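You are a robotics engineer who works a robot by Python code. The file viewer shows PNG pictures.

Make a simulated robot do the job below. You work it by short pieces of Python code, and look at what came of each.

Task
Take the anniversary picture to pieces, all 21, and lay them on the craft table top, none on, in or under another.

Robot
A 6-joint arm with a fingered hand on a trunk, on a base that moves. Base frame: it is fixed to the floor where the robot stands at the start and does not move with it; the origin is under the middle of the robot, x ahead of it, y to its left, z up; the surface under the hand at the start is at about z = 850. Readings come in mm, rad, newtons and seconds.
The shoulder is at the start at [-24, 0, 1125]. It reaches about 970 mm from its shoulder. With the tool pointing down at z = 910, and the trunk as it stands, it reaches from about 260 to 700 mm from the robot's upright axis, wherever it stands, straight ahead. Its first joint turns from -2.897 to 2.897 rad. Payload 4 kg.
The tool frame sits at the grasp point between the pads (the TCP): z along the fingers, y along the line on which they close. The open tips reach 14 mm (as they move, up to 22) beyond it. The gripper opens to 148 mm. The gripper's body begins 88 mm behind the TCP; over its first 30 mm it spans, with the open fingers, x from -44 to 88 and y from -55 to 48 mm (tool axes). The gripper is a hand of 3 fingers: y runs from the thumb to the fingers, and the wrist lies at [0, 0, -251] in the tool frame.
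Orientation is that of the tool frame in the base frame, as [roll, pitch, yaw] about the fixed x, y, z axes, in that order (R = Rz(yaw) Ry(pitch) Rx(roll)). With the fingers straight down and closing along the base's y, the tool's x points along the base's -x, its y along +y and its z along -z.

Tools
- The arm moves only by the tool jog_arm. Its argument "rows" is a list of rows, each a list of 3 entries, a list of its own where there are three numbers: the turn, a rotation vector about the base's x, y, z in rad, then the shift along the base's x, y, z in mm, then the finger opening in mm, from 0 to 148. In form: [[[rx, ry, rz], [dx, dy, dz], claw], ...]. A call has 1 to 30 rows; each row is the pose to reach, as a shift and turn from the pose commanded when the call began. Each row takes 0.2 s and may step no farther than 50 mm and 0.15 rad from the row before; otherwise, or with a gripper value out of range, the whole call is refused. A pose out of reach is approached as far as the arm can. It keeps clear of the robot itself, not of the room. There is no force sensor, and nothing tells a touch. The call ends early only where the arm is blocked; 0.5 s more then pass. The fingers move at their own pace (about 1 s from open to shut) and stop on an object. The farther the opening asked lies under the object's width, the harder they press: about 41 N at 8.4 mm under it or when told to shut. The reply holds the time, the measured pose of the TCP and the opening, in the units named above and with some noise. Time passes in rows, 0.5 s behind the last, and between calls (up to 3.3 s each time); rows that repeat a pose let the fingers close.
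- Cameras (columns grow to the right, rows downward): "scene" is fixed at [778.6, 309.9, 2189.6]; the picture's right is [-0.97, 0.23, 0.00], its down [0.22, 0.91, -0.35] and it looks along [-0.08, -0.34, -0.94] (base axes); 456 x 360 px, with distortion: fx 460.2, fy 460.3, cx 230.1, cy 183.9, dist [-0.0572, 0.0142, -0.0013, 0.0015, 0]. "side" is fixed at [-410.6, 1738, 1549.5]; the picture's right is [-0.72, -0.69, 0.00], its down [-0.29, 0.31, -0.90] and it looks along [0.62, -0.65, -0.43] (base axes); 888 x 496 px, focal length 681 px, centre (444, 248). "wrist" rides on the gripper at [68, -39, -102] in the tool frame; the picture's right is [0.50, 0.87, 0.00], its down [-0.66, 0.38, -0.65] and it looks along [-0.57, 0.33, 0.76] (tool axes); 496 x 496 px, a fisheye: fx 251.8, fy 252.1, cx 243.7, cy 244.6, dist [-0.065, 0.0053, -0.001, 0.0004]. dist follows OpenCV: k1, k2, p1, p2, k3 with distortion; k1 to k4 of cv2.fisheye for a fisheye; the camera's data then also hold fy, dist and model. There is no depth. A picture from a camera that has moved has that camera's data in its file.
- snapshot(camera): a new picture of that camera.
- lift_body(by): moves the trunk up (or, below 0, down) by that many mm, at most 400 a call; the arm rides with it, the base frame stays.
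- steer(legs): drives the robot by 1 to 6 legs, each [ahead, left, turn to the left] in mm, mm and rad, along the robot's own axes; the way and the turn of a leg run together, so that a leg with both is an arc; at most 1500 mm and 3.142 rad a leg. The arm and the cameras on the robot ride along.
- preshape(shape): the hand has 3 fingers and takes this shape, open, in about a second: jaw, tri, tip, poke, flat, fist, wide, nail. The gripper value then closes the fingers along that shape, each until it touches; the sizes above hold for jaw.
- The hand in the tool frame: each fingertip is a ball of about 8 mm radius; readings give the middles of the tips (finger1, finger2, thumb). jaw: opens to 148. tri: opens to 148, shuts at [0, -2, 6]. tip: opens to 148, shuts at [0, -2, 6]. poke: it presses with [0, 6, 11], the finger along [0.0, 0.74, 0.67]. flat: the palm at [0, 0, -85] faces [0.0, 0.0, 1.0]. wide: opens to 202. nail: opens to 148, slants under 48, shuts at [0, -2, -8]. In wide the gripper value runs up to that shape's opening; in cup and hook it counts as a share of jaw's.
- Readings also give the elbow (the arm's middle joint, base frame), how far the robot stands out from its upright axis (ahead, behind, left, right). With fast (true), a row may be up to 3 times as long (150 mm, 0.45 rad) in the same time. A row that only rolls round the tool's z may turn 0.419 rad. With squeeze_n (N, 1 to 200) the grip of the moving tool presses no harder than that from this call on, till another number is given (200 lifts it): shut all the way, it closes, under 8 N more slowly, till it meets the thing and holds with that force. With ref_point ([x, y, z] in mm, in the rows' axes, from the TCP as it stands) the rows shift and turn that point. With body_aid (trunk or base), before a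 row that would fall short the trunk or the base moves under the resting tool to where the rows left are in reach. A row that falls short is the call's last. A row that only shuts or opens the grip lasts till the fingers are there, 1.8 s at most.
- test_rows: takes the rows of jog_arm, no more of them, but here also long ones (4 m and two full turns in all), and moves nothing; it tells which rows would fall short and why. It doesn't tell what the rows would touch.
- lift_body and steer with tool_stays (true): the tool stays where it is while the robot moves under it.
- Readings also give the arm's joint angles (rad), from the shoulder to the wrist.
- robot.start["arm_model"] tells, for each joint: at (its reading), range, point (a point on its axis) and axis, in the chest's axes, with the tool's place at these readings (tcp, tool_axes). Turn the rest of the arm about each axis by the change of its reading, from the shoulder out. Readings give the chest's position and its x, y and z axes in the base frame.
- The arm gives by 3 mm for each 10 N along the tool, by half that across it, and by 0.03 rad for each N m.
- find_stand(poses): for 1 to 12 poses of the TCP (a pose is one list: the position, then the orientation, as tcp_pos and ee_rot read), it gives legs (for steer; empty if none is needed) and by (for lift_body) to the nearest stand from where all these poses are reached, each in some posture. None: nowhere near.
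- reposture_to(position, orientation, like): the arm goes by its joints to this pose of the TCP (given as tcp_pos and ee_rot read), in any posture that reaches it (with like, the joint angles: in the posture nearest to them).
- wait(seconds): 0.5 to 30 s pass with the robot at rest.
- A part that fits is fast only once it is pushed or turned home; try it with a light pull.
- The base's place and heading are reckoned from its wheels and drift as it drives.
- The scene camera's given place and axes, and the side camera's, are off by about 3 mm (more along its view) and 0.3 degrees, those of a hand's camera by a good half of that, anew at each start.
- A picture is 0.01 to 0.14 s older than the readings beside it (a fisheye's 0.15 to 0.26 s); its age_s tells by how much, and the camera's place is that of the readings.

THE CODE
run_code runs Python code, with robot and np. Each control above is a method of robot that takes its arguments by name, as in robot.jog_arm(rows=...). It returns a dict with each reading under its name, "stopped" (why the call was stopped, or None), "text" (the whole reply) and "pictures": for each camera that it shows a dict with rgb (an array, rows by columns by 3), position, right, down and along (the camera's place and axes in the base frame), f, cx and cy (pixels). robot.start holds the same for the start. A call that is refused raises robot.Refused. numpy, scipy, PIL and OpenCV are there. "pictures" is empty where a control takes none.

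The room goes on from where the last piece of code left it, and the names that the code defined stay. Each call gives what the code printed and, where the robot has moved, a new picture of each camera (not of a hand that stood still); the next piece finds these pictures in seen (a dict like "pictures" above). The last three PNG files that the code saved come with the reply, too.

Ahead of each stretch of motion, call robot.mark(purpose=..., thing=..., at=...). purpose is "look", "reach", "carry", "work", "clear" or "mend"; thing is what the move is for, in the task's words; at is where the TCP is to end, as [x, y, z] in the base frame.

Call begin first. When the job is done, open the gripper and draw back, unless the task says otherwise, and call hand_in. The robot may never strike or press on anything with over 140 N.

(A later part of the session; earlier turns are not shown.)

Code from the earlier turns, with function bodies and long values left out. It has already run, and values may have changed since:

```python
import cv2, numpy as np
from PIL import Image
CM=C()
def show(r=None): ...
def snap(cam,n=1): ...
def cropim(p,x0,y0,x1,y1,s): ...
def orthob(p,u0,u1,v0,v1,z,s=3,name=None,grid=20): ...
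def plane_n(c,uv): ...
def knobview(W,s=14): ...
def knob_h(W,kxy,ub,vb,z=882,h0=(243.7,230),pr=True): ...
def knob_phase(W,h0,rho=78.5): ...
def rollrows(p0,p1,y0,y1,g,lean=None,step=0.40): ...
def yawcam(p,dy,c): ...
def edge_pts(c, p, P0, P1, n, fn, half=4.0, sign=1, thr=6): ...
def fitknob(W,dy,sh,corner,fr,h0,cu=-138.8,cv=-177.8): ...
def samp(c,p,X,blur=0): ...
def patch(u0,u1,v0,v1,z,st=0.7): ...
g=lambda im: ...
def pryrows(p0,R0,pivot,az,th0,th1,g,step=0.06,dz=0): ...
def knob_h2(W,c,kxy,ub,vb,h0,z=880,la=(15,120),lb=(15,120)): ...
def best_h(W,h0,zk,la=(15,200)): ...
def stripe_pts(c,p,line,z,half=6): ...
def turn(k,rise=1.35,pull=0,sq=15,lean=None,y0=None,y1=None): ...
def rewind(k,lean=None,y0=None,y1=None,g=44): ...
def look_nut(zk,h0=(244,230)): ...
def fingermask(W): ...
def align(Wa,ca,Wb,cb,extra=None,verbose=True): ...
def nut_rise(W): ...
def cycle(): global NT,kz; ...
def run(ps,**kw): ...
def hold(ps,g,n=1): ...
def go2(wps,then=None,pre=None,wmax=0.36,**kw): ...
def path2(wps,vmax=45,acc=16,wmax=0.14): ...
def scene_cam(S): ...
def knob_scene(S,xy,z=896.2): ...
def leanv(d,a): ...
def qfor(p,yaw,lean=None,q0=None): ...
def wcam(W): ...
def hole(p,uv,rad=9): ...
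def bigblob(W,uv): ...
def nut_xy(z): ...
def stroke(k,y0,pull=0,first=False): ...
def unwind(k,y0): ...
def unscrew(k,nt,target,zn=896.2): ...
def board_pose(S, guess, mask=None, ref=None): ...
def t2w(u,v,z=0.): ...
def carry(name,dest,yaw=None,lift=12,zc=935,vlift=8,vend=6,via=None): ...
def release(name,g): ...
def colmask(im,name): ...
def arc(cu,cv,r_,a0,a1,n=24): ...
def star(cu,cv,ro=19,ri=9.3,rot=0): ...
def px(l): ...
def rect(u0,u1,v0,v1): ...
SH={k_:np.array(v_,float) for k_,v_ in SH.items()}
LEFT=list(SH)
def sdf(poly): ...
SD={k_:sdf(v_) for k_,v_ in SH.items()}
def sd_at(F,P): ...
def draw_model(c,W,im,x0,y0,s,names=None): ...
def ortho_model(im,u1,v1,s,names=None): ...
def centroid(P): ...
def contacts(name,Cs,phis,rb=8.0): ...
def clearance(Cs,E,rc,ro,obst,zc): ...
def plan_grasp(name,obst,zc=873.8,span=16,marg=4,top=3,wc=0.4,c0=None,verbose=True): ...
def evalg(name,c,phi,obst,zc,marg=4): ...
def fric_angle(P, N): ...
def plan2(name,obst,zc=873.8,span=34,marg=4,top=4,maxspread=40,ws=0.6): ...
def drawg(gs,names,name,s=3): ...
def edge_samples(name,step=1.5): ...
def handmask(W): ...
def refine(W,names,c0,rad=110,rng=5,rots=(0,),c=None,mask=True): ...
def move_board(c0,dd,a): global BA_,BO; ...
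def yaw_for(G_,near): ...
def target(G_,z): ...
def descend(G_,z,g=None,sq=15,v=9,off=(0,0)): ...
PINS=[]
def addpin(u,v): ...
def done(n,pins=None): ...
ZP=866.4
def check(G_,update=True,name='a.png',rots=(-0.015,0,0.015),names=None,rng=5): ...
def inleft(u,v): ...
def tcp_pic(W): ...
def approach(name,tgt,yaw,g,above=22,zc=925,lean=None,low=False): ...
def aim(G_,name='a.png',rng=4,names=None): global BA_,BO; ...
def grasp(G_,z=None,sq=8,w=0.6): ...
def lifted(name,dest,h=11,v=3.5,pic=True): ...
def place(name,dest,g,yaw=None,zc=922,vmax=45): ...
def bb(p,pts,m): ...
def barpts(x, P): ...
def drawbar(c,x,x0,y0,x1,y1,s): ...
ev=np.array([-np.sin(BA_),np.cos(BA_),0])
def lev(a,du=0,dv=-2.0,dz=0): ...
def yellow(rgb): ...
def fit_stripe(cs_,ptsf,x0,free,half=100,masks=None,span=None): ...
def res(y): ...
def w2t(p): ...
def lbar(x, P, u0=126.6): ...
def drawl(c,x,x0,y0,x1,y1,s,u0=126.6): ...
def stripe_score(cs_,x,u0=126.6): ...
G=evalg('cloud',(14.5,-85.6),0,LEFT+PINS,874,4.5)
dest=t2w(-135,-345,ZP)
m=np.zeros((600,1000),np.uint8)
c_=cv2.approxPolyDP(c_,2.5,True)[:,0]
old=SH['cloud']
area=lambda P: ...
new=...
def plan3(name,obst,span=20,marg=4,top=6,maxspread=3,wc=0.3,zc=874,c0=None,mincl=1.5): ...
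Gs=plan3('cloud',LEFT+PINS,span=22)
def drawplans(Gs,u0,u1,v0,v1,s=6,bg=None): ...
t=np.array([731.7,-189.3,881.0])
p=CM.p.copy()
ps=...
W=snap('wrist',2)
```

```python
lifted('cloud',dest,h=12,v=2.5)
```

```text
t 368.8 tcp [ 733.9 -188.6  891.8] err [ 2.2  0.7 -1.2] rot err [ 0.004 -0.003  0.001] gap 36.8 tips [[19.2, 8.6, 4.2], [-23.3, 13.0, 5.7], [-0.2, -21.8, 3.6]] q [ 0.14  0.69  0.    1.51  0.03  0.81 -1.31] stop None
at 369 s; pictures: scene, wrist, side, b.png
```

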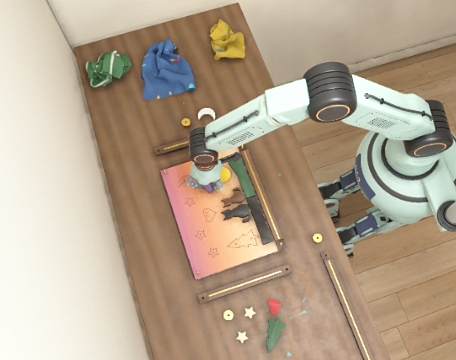

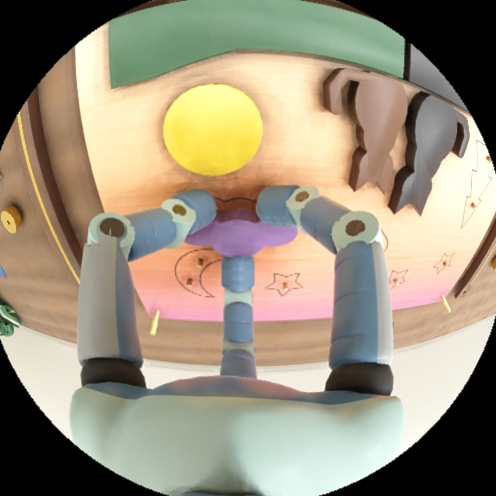

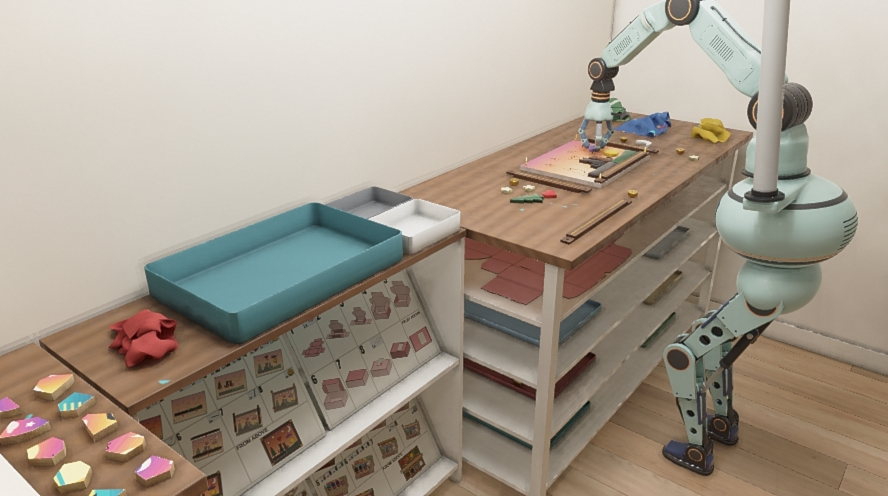

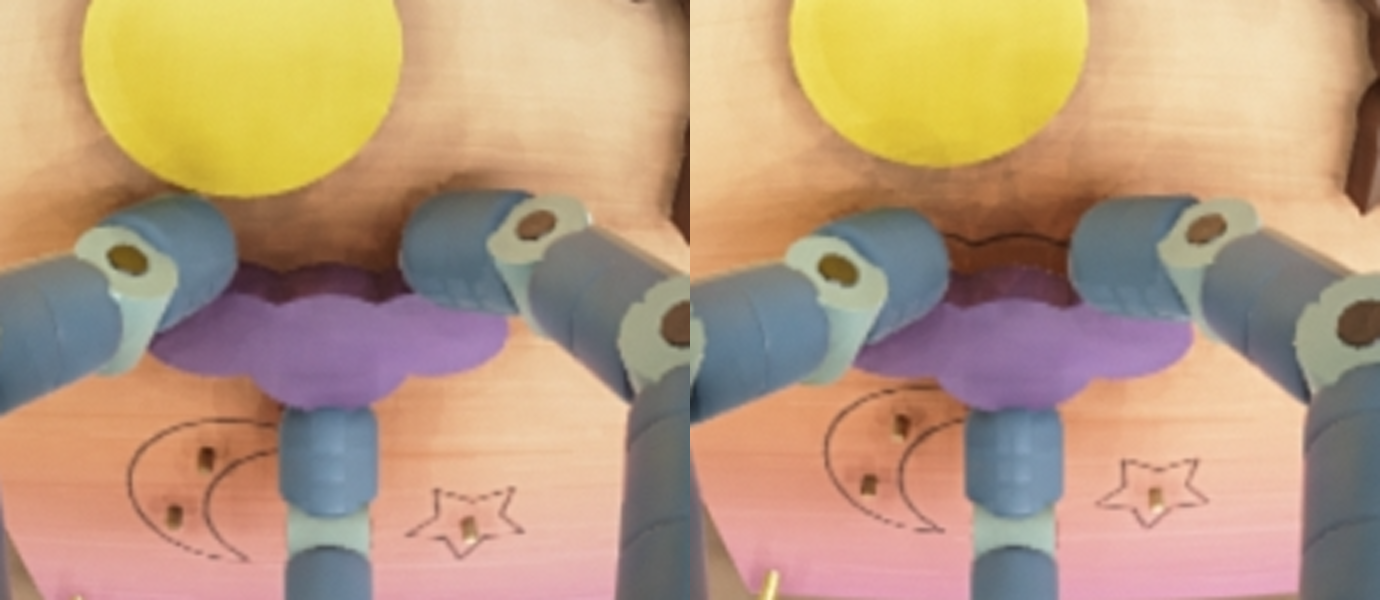

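```python
ZP=865.2; dest=t2w(-138,-350,ZP)
place('cloud',dest,48,zc=922,vmax=40); show()
done('cloud',pins=[(14,-70),(14,-101)])
Gs=plan3('sun',LEFT+PINS,span=2,marg=4,top=3)
S=snap('scene',6); cs=scene_cam(S)
Image.fromarray(drawplans(Gs[:2],-130,70,-180,20,s=5,bg=cs)).save('a.png')
```

```text
t 371.9 tcp [ 606.8 -468.5  864.6] err [-0.7 -1.1 -0.6] rot err [-0.001  0.001 -0.   ] gap 36.2 tips [[18.7, 7.2, 4.2], [-23.9, 12.5, 6.6], [-0.2, -21.8, 3.6]] q [ 0.68  0.75  0.    1.54  0.12  0.75 -1.92] stop None
t 373.2 tcp [ 606.8 -468.2  864.9] err [-0.7 -0.8 -0.3] rot err [-0.001  0.001 -0.   ] gap 48.0 tips [[28.0, 16.1, 5.5], [-28.6, 17.1, 5.8], [-1.1, -31.2, 6.3]] q [ 0.68  0.75  0.    1.54  0.12  0.75 -1.92] stop None
  sun c [-37.6 -98. ] phi 6 rc [32.5 32.5 32.5] ang [4. 1. 1.] worst 4.0 2.5 clear 3.5 cost 7.9
  sun c [-37.6 -98. ] phi 18 rc [32.5 32.5 32.5] ang [4. 4. 3.] worst 7.0 2.5 clear 2.6 cost 9.3
  sun c [-36.6 -98. ] phi 114 rc [33.  33.  31.5] ang [2. 1. 4.] worst 4.0 4.0 clear -1.7 cost 46.0
at 373 s; pictures: scene, wrist, side, c.png, a.png
```

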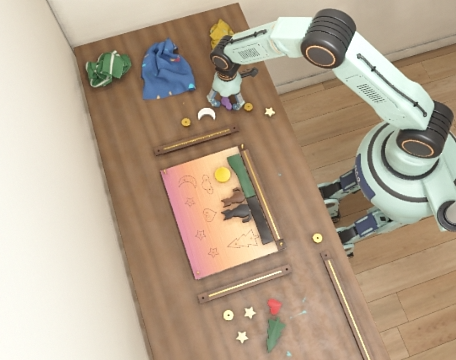

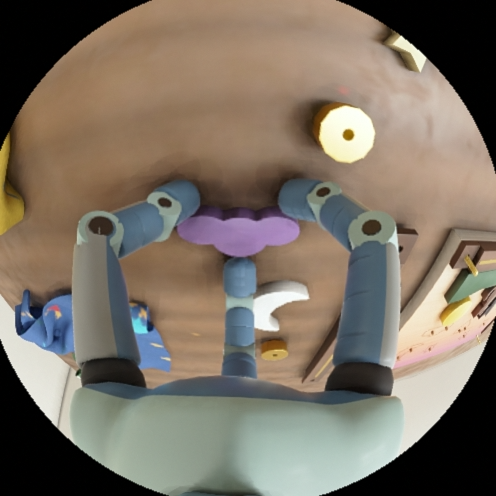

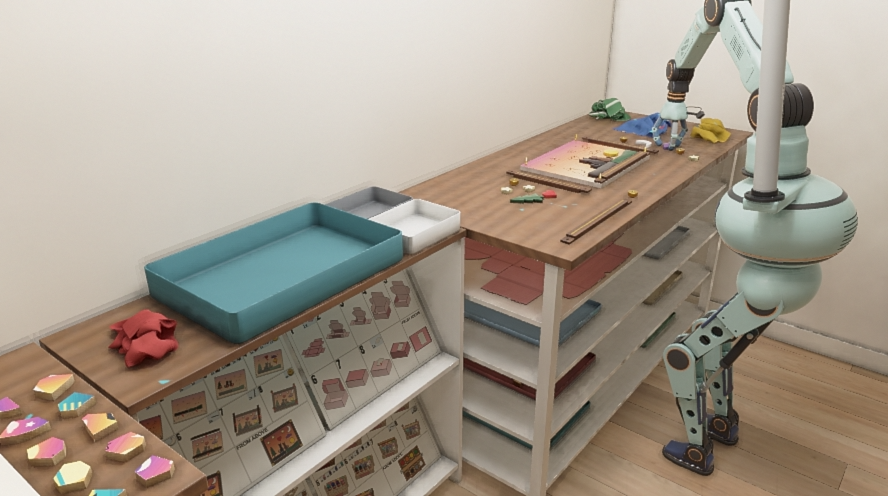

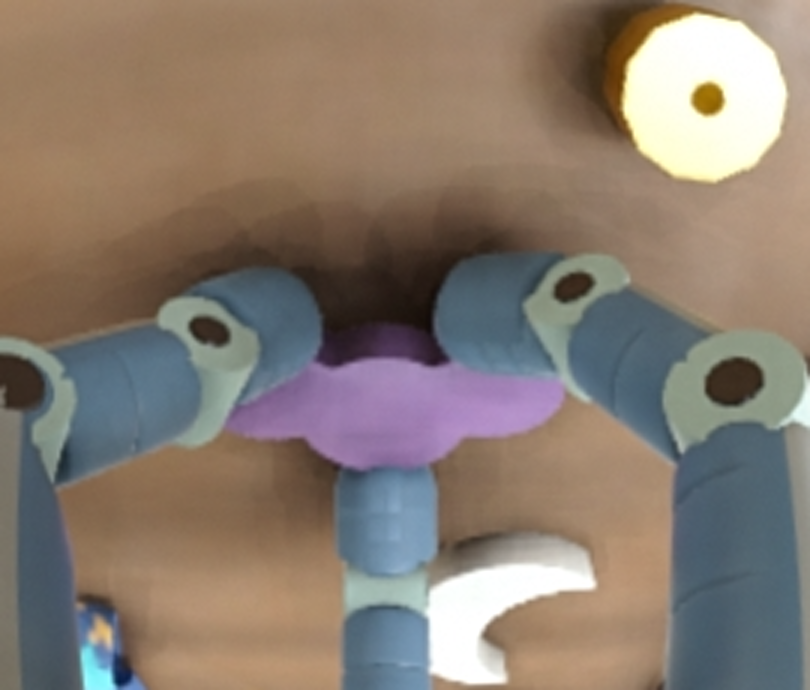

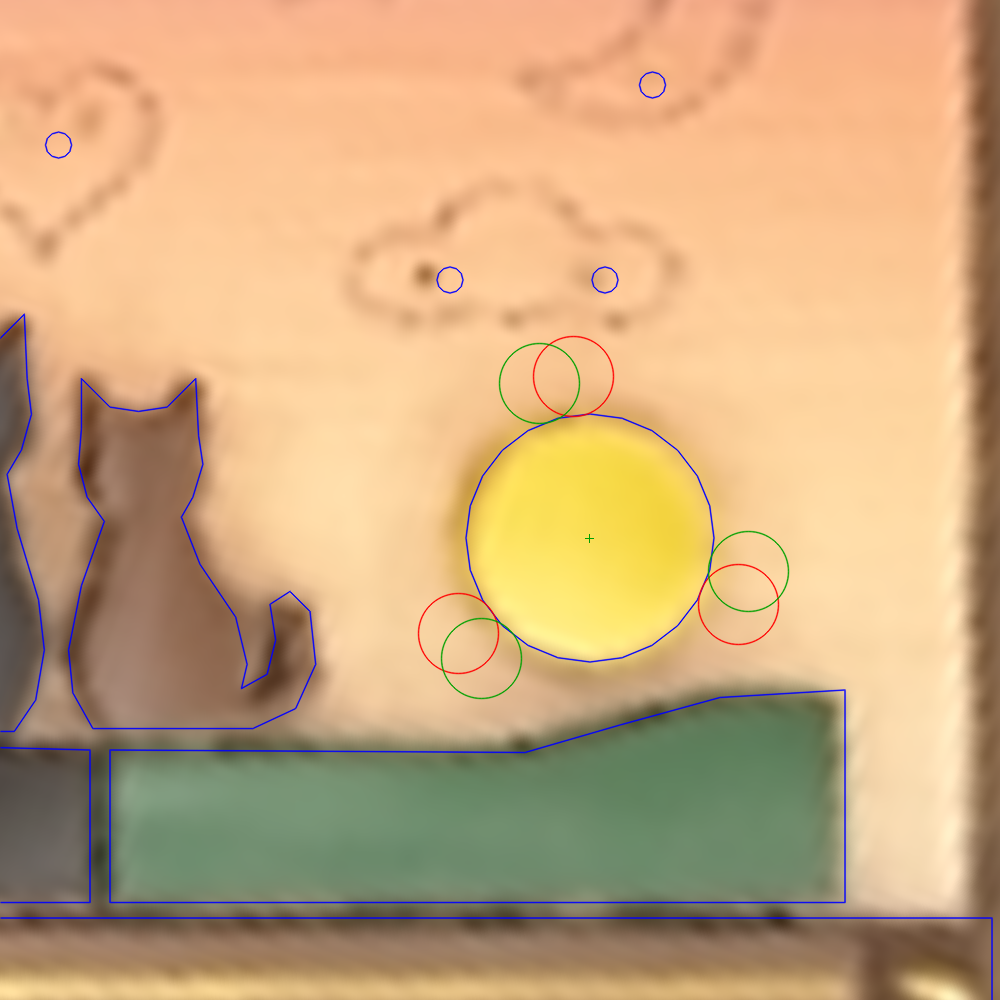

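```python
def grasp(G_,z=881.0,sq=7,w=0.55,n=3):
    t=np.r_[w*G_['rel']+(1-w)*G_['abs'],z]
    mid=np.r_[t[:2],t[2]+0.6*(CM.p[2]-t[2])]
    ps=hold(path2([dict(p=mid,v=12,b=8),dict(p=t,v=8)]),0,n)
    r=run(ps,squeeze_n=sq); show()
    W=snap('wrist',1); Image.fromarray(cropim(W,110,100,380,330,3)).save('c.png')
    return r
G=evalg('sun',(-38.0,-98.2),11,LEFT+PINS,874,4.5)
yaw=yaw_for(G,CM.yaw); tgt=target(G,880.4); print(yaw,tgt)
approach('sun',tgt,yaw,2*G['ro']-16,above=23,zc=925); show()
aim(G,rng=5)
```

```text
sun (-38.0, -98.2) 11 rc [33.  32.5 32. ] ang [1. 4. 7.] clear [5.7 5.3 7.7]
-0.2241125578789226 [ 684.45553687 -205.21027101  881.        ]
t 375.8 tcp [ 684.9 -206.   902.5] err [ 0.4 -0.8 -1.5] rot err [-0.005  0.    -0.   ] gap 57.7 tips [[31.6, 19.2, 5.5], [-31.8, 18.2, 6.1], [-0.2, -37.4, 6.0]] q [ 0.18  0.58  0.    1.7   0.03  0.73 -1.55] stop None
board shift [-0.5  0. ] -0.007 score 1.42 485
cmd by hand camera [ 683.6 -206.7] by scene camera [ 684.5 -205.2] now [ 684.5 -205.2  904. ] tcp in picture [ 685.2 -204.8  904. ]
at 376 s; pictures: scene, wrist, side, a.png
```

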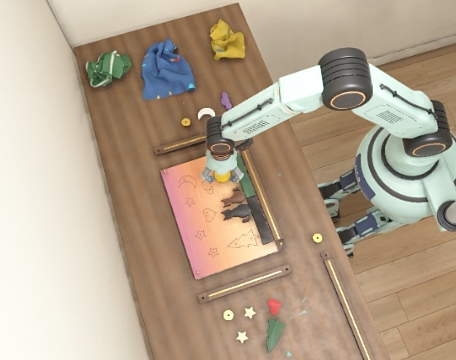

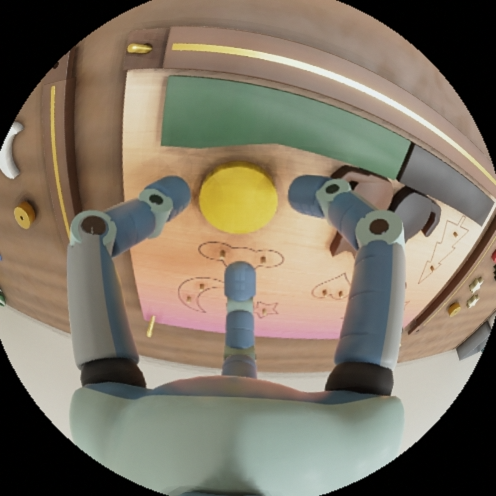

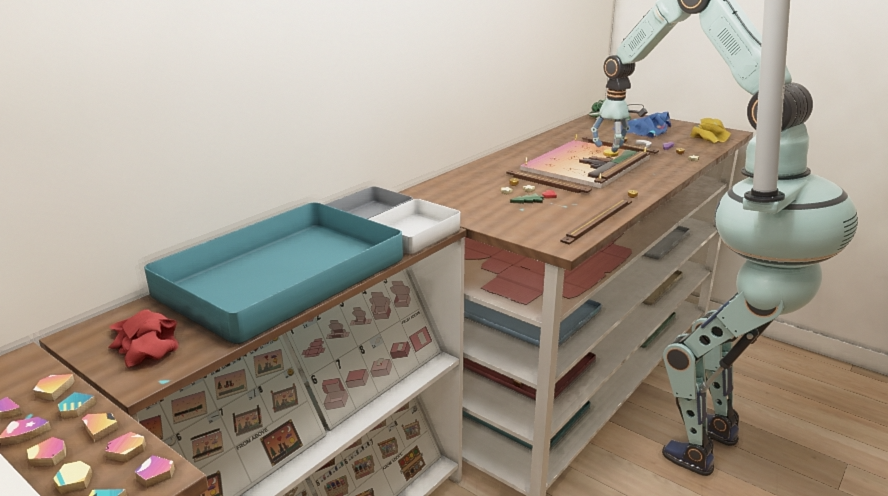

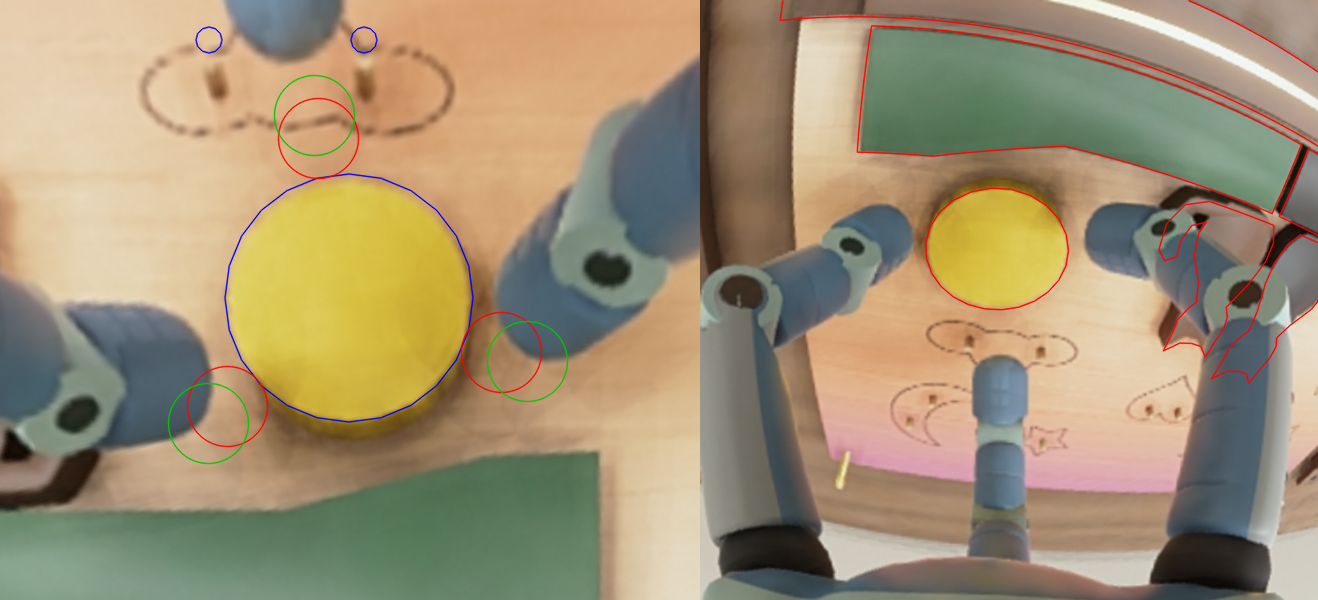

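```python
grasp(G,z=881.2,w=0.55,sq=7)
dest=t2w(-225,-385,ZP)
lifted('sun',dest,h=12,v=2.5)
```

```text
t 377.9 tcp [ 684.7 -207.7  881.7] err [ 0.7 -1.7  0.5] rot err [-0.003 -0.    -0.   ] gap 45.4 tips [[26.1, 15.3, 5.9], [-25.2, 13.8, 6.0], [-0.2, -31.1, 5.9]] q [ 0.18  0.62  0.    1.7   0.04  0.69 -1.55] stop None
t 379.4 tcp [ 685.8 -206.5  891.7] err [ 1.8 -0.5 -1.5] rot err [-0.003 -0.002 -0.001] gap 38.6 tips [[21.6, 12.5, 4.9], [-20.6, 11.2, 4.8], [0.1, -23.3, 3.5]] q [ 0.18  0.6   0.    1.7   0.04  0.71 -1.55] stop None
at 380 s; pictures: scene, wrist, side, c.png, b.png
```

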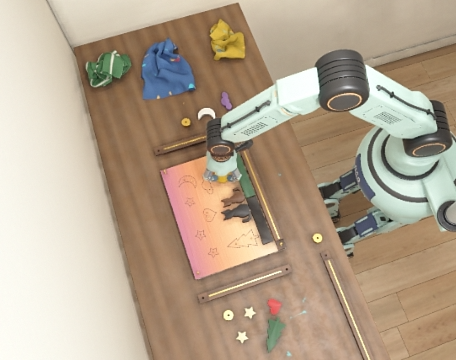

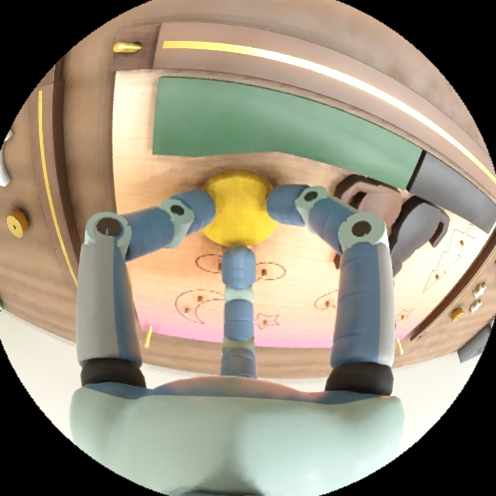

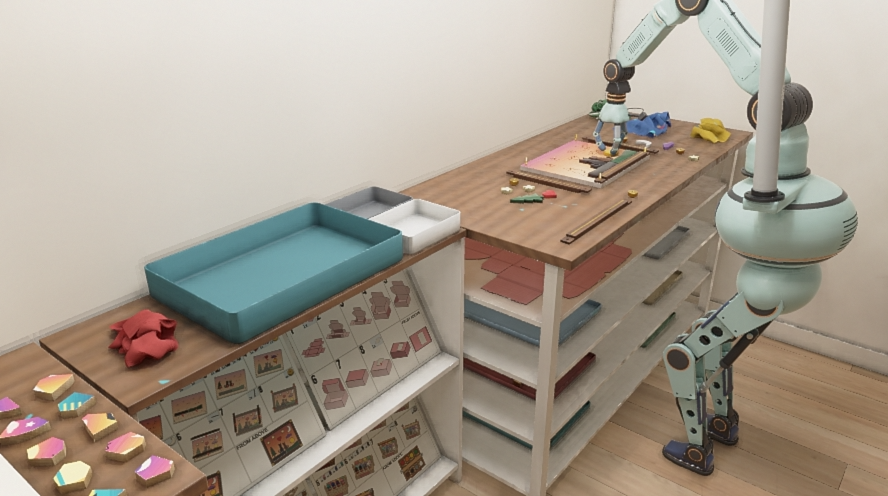

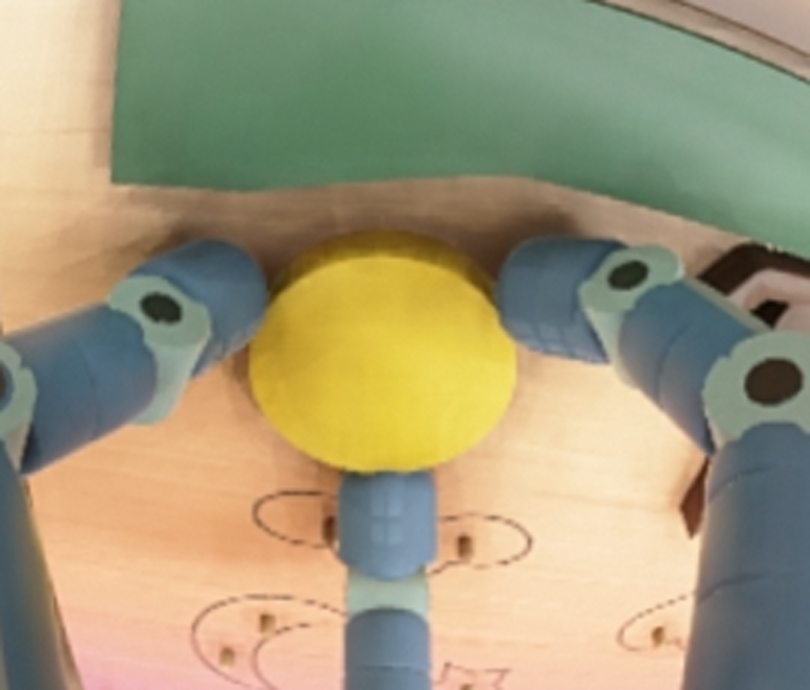

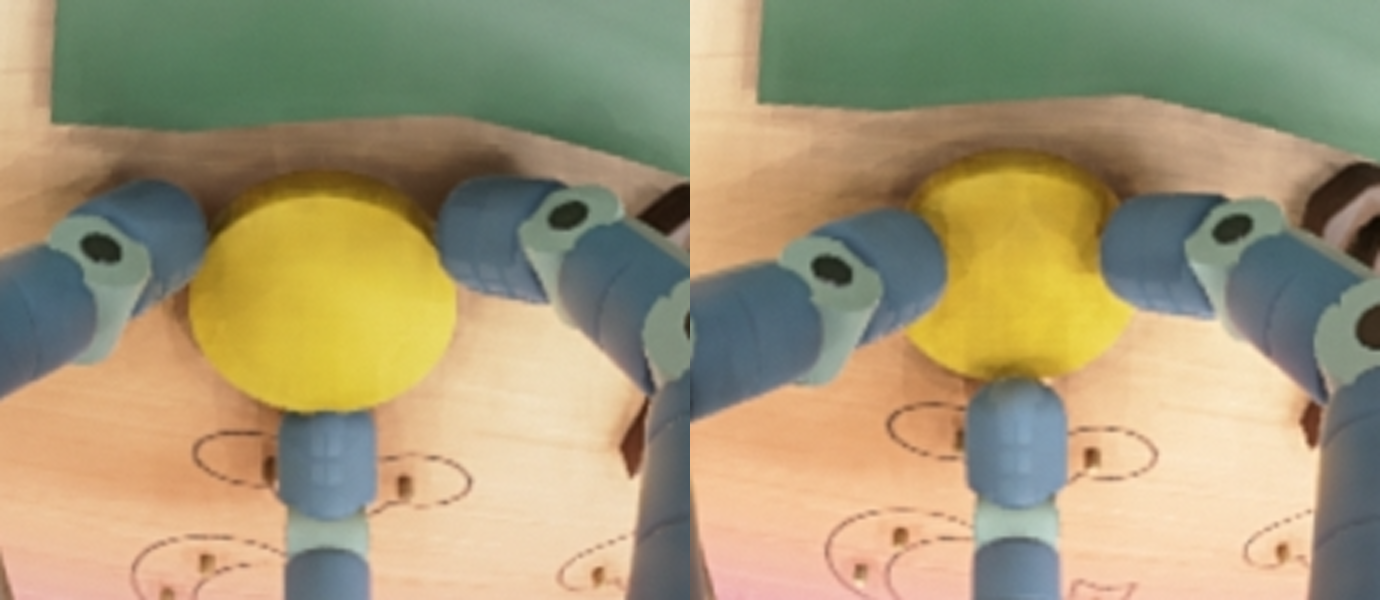

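```python
t=np.r_[CM.p[:2]+[0.2,0.3],880.3]
robot.mark(purpose='mend',thing='sun',at=[float(a) for a in t])
p=CM.p.copy()
ps=[(p,CM.R,56,CM.yaw,CM.lean)]+[(np.r_[t[:2],z],CM.R,56,CM.yaw,CM.lean) for z in (891,885,881.5,880.3)]
r=run(hold(ps,0,4),squeeze_n=11); show()
W=snap('wrist',2); Image.fromarray(cropim(W,130,120,360,320,4)).save('a.png')
```

```text
t 384.3 tcp [ 684.7 -206.5  880.2] err [ 0.5 -0.8 -0.1] rot err [-0.005 -0.002 -0.   ] gap 45.4 tips [[25.5, 15.1, 5.3], [-24.0, 13.9, 5.5], [-0.3, -29.9, 4.4]] q [ 0.18  0.62  0.    1.7   0.03  0.69 -1.55] stop None
at 384 s; pictures: scene, wrist, side, a.png
```

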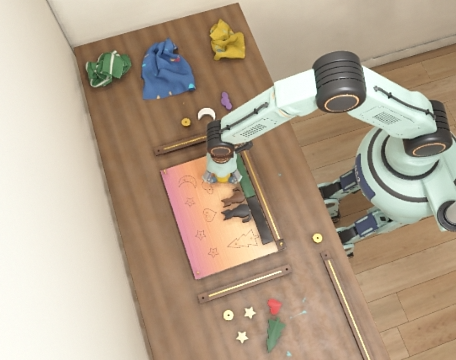

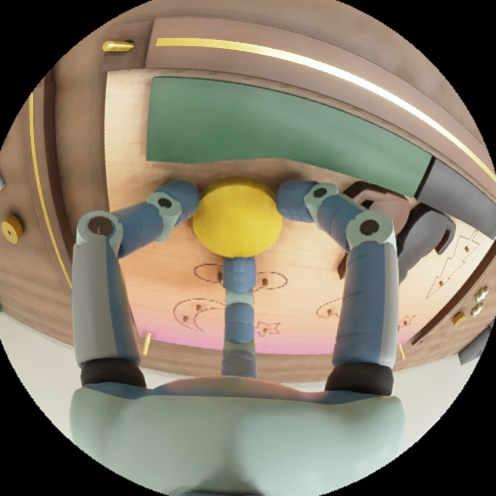

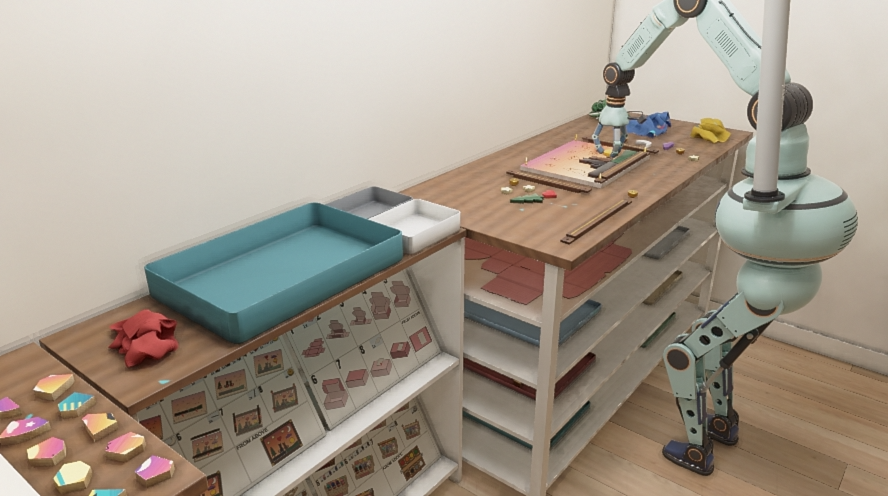

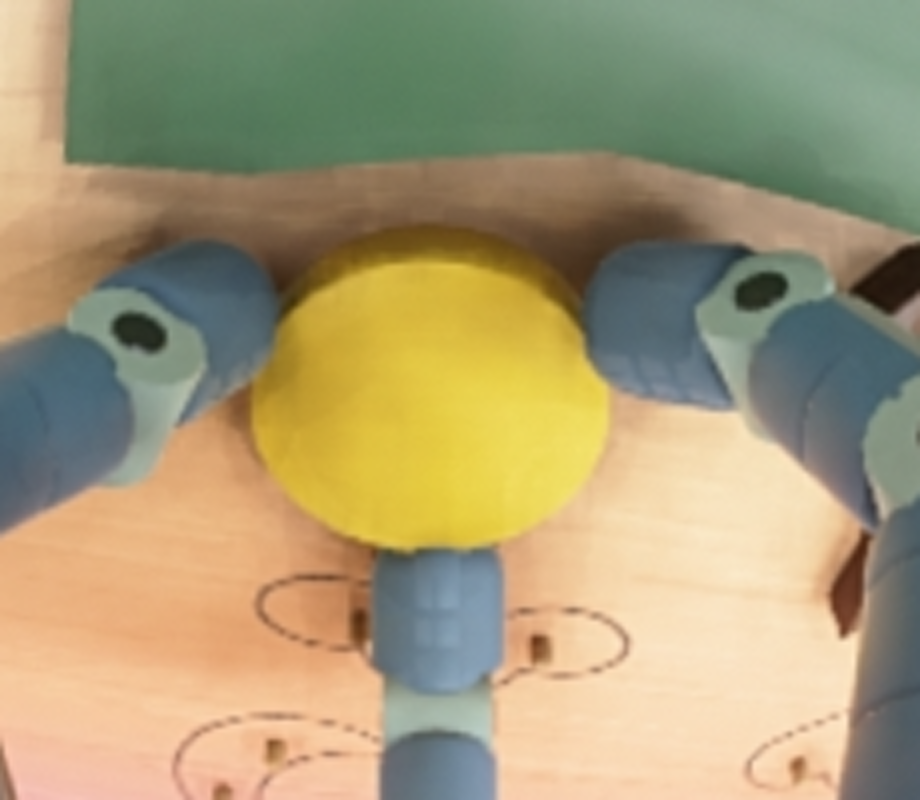

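```python
def lifted2(name,dest,h=12,comp=(-0.7,-0.5)):
    robot.mark(purpose='carry',thing=name,at=[float(a) for a in dest])
    Wa=snap('wrist',1); p=CM.p.copy(); c=np.r_[comp,0]
    zs=[1.2,2.6,4.2,6.2,9,h]
    ps=[(p+c*min(1,z/2.6)+[0,0,z],CM.R,CM.g,CM.yaw,CM.lean) for z in zs]
    r=run(ps); show(); W=snap('wrist',1)
    Image.fromarray(np.hstack([cropim(Wa,130,120,360,320,3),cropim(W,130,120,360,320,3)])).save('b.png')
    return r
r=lifted2('sun',dest,h=13)
```

```text
t 386.0 tcp [ 684.3 -206.2  893.4] err [0.8 0.  0.1] rot err [-0.005 -0.002 -0.   ] gap 44.6 tips [[25.5, 15.1, 5.3], [-23.7, 13.8, 5.1], [0.1, -30.0, 5.3]] q [ 0.18  0.59  0.    1.71  0.03  0.71 -1.55] stop None
at 386 s; pictures: scene, wrist, side, b.png
```

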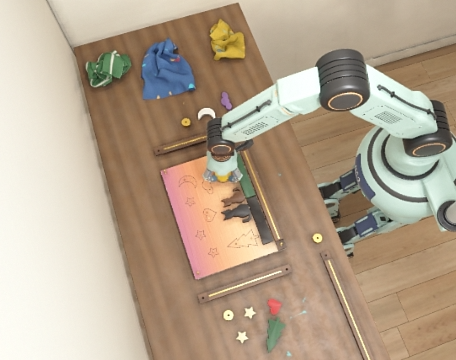

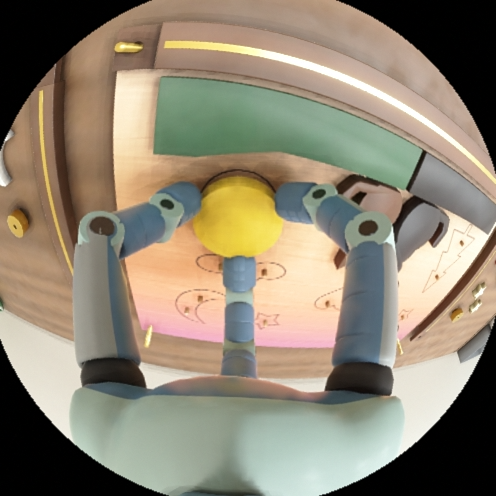

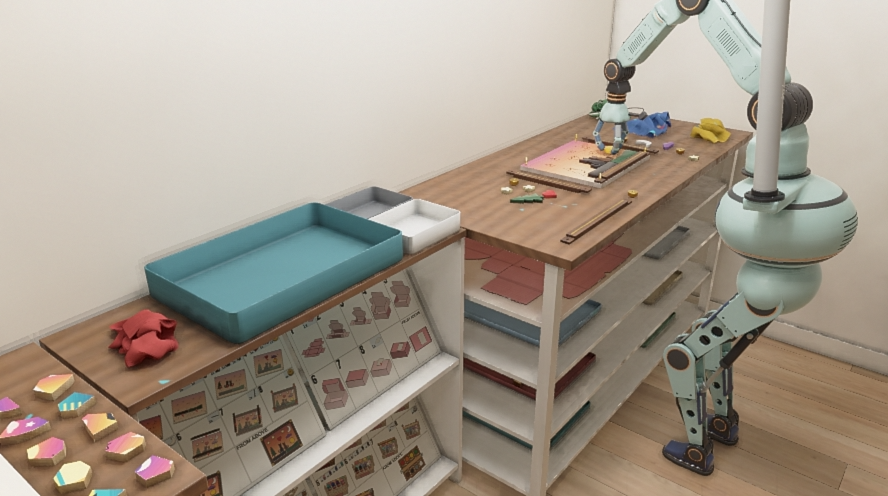

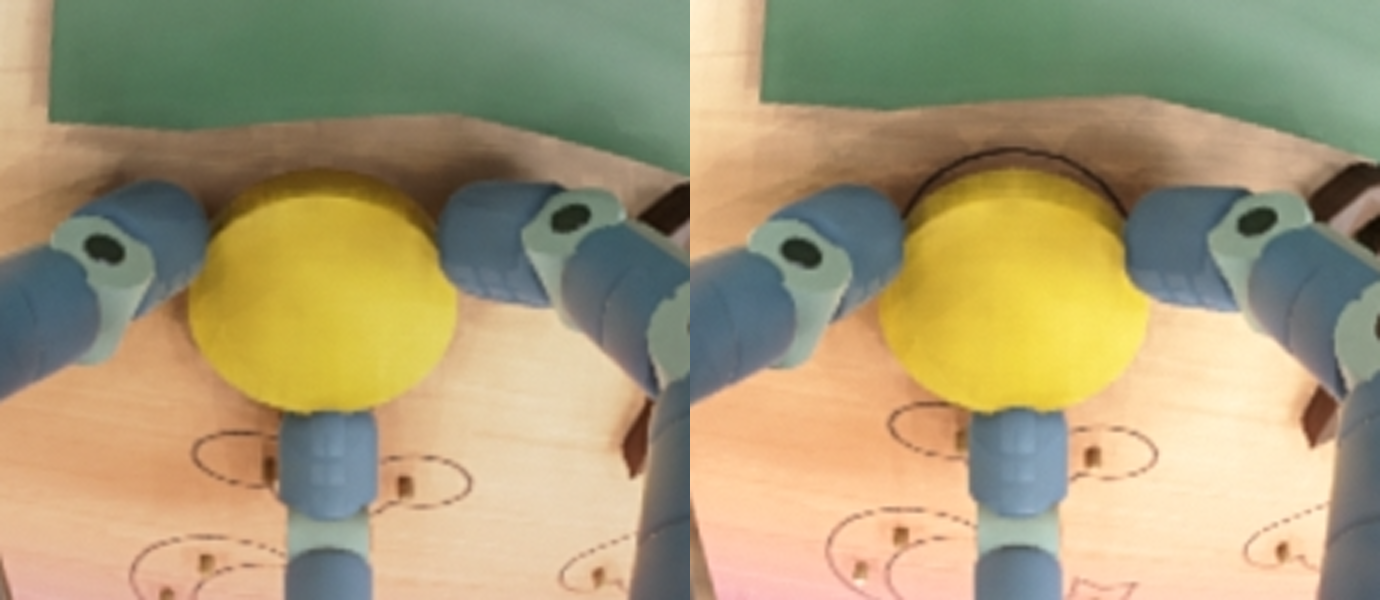

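```python
ZP=864.6; dest=t2w(-225,-385,ZP)
place('sun',dest,56,zc=925,vmax=42); show()
done('sun',pins=[(-38,-86),(-38,-110)])
S=snap('scene',8); cs=scene_cam(S)
Image.fromarray(drawplans([],-160,40,-200,200,s=3,bg=cs)).save('a.png')
cW=wcam(G['W']); Image.fromarray(orthob(cW,-150,-50,-190,30,878,5,grid=10)).save('b.png')
for k in ['black strip','green strip','black cat','brown cat']: print(k,np.round(SH[k],1).tolist(),centroid(SH[k]).round(1))
```

```text
t 389.2 tcp [ 524.5 -510.8  863.7] err [ 0.8 -1.3 -0.9] rot err [ 0.003 -0.002 -0.001] gap 44.6 tips [[25.5, 15.1, 5.3], [-23.3, 13.2, 5.7], [0.1, -30.0, 5.3]] q [ 0.84  0.7   0.    1.67  0.16  0.68 -2.3 ] stop None
t 390.2 tcp [ 524.3 -510.6  863.9] err [ 0.6 -1.1 -0.7] rot err [ 0.003 -0.002 -0.001] gap 55.7 tips [[30.7, 17.9, 5.9], [-28.9, 16.9, 6.0], [0.9, -35.7, 6.8]] q [ 0.84  0.7   0.    1.67  0.16  0.68 -2.3 ] stop None
black strip [[-110.5, 2.0], [-110.5, 149.0], [-78.5, 149.0], [-80.0, 90.0], [-79.0, 40.0], [-80.0, 2.0]] [-94.9  75.7]
green strip [[-110.5, -2.0], [-80.0, -2.0], [-80.5, -85.0], [-75.0, -104.0], [-69.5, -124.0], [-68.0, -149.0], [-110.5, -149.0]] [-93.4 -80.5]
black cat [[7.1, 40.6], [0.9, 34.3], [0.0, 28.3], [0.9, 21.4], [7.1, 15.1], [-5.7, 14.6], [-12.9, 13.7], [-20.0, 15.7], [-24.9, 18.6], [-35.7, 16.6], [-50.0, 12.3], [-60.0, 11.1], [-70.0, 12.9], [-76.3, 17.1], [-76.3, 41.4], [-74.9, 55.7], [-68.6, 63.7], [-57.1, 67.7], [-47.1, 67.7], [-43.4, 63.7], [-46.6, 59.1], [-55.7, 59.4], [-64.3, 56.3], [-67.7, 49.4], [-57.1, 51.7], [-44.3, 48.9], [-32.9, 41.4], [-24.3, 38.0], [-19.1, 41.4], [-11.4, 42.6], [-4.3, 41.4]] [-42.5  33.3]
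brown cat [[-5.7, 3.7], [-11.4, -2.0], [-12.3, -7.7], [-11.4, -13.4], [-5.7, -19.1], [-17.1, -19.7], [-22.9, -20.6], [-29.4, -18.6], [-33.4, -16.3], [-42.9, -20.0], [-53.4, -27.1], [-62.9, -29.4], [-67.7, -28.3], [-64.9, -33.4], [-58.0, -35.1], [-50.9, -34.0], [-48.3, -38.0], [-52.3, -42.0], [-62.9, -43.1], [-71.7, -39.1], [-75.7, -30.6], [-75.7, 1.4], [-68.6, 5.4], [-60.0, 6.3], [-47.1, 3.7], [-34.3, -0.9], [-29.4, 2.6], [-22.9, 4.3], [-15.7, 3.7]] [-48. -13.]
at 390 s; pictures: scene, wrist, side, c.png, a.png, b.png
```

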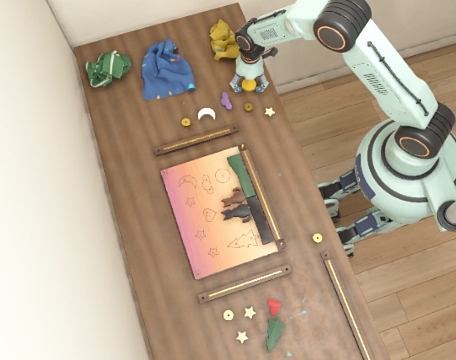

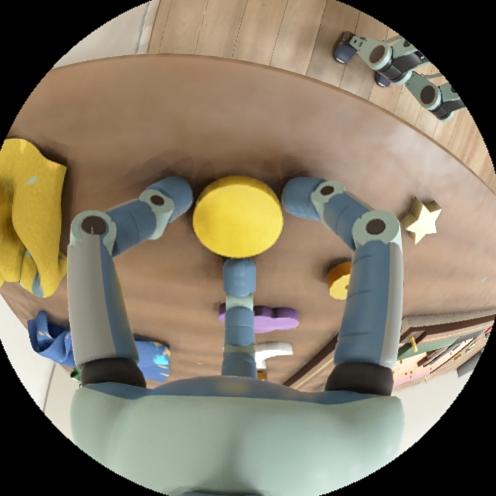

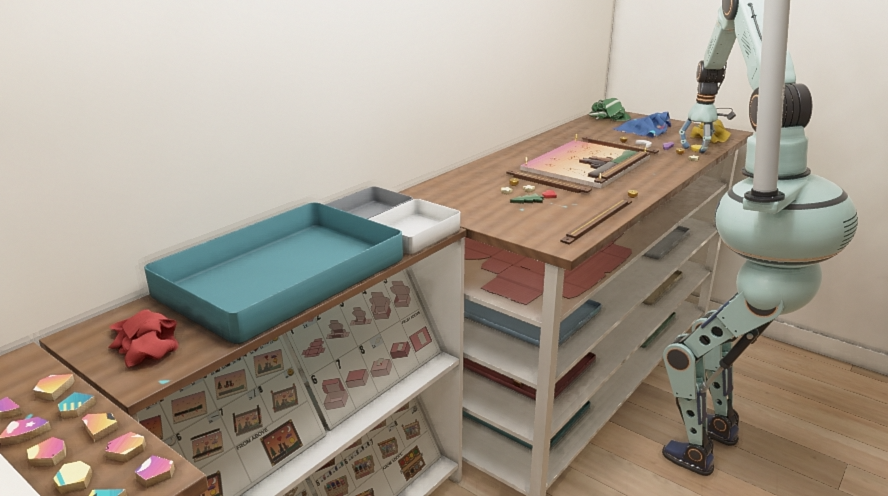

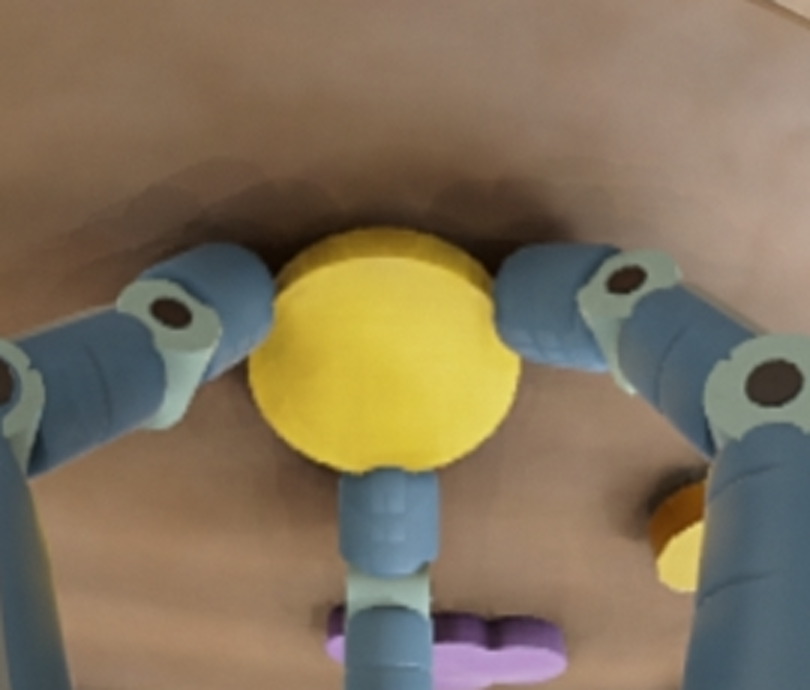

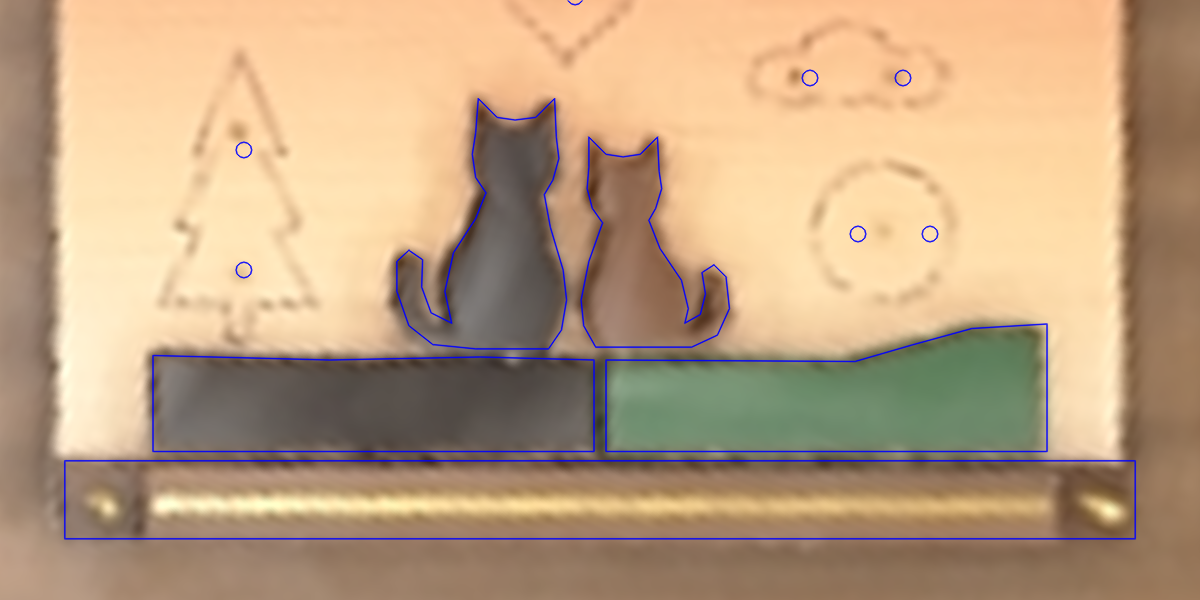

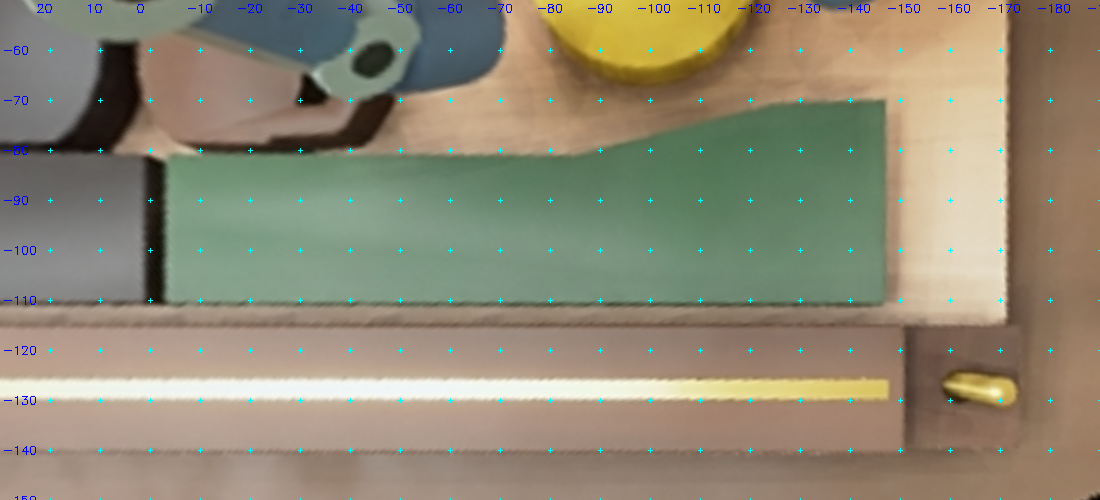

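```python
SH['green strip']=np.array([[-110.5,-2.5],[-80.3,-2.5],[-80.5,-85],[-75,-104],[-69.8,-124],[-69,-148.5],[-110.5,-148.5]]); SD['green strip']=sdf(SH['green strip'])
Gs=plan3('near bar',LEFT+PINS,span=7,marg=3.5,top=5,maxspread=4,wc=0,c0=(-131,-164),zc=873,mincl=2.5)
for c,phi in [((-133,-163),0),((-132,-164),6),((-131,-165),10),((-130,-167),15)]: evalg('near bar',c,phi,LEFT+PINS,873,3.5)
Image.fromarray(drawplans(Gs[:3],-170,-60,-210,-100,s=7,bg=wcam(G['W']))).save('a.png')
```

```text
near bar c [-133. -163.] phi 3 rc [27.  26.5 24.5] ang [ 3. 57.  7.] worst 57.0 5.0 clear 3.8 cost 58.1
  near bar c [-130. -166.] phi 15 rc [25.  24.5 21. ] ang [15. 45. 15.] worst 45.0 6.0 clear -0.2 cost 81.7
  near bar c [-134. -158.] phi 0 rc [28. 27. 26.] ang [ 0. 60. 44.] worst 60.0 5.5 clear 0.7 cost 83.6
  near bar c [-130. -161.] phi 15 rc [25.  24.5 26. ] ang [15. 45. 15.] worst 45.0 4.0 clear -5.5 cost 117.2
  near bar c [-127. -165.] phi 27 rc [23.5 24.5 21. ] ang [27. 33.  3.] worst 33.0 5.0 clear -7.7 cost 129.6
near bar (-133, -163) 0 rc [27. 29. 24.] ang [ 0. 60. 14.] clear [ 5.7 28.7 41.1]
near bar (-132, -164) 6 rc [26.  26.5 24. ] ang [ 6. 54.  9.] clear [ 3.  28.7 40.5]
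near bar (-131, -165) 10 rc [25.5 25.5 22.5] ang [10. 50. 20.] clear [ 1.6 28.6 38.8]
near bar (-130, -167) 15 rc [25.  24.5 20. ] ang [15. 45. 15.] clear [ 0.8 28.5 36.9]
at 390 s; pictures: a.png
```

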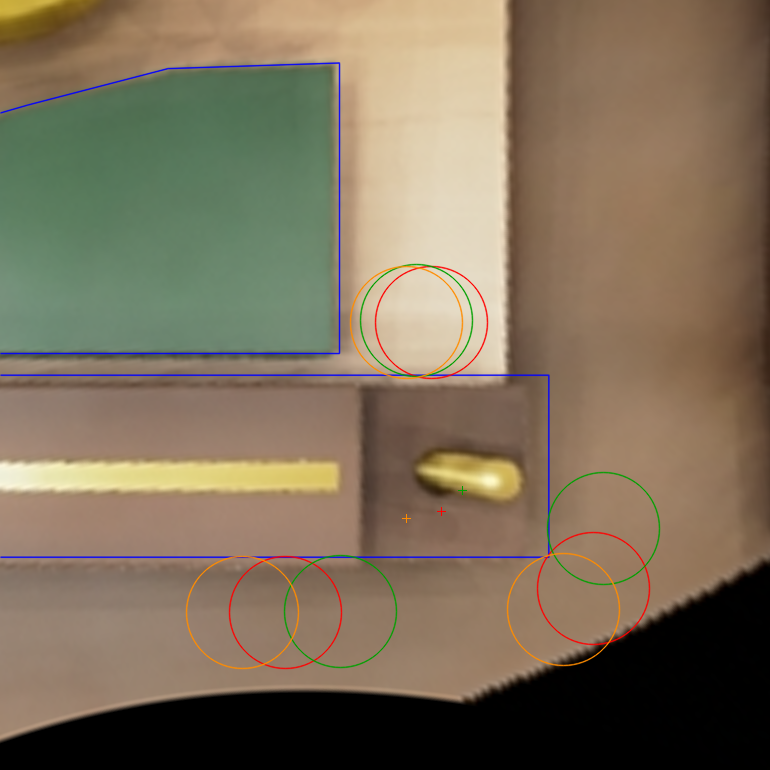

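```python
G=evalg('near bar',(-133.5,-163.0),3,LEFT+PINS,873,4.0)
yaw=yaw_for(G,CM.yaw); tgt=target(G,877.4); print(yaw,tgt)
approach('near frame bar',tgt,yaw,2*G['ro']-16,above=28,zc=925,lean=-0.06*ev); show()
aim(G,rng=5,names=['green strip','near bar'])
cW=wcam(G['W']); Image.fromarray(np.hstack([orthob(cW,-170,-80,-205,-115,872.5,7,grid=10),orthob(cW,-170,-80,-205,-115,880,7,grid=10)])).save('b.png')
```

```text
near bar (-133.5, -163.0) 3 rc [27.5 26.  24. ] ang [ 3. 57. 11.] clear [ 3.8 28.8 41.1]
-0.3637388980384689 [ 596.45940755 -279.88269714  878.        ]
t 392.8 tcp [ 597.3 -278.9  905.5] err [ 0.8  1.  -0.5] rot err [-0.003  0.004 -0.003] gap 49.0 tips [[27.0, 15.8, 5.9], [-28.6, 16.2, 5.1], [0.1, -32.3, 6.1]] q [ 0.39  0.44  0.    2.    0.15  0.54 -1.71] stop None
board shift [ 0.   -0.25] 0.022 score 1.44 176
cmd by hand camera [ 596.1 -281.6] by scene camera [ 596.5 -279.9] now [ 596.5 -279.9  906. ] tcp in picture [ 597.2 -279.5  905.4]
at 393 s; pictures: scene, wrist, side, a.png, b.png
```

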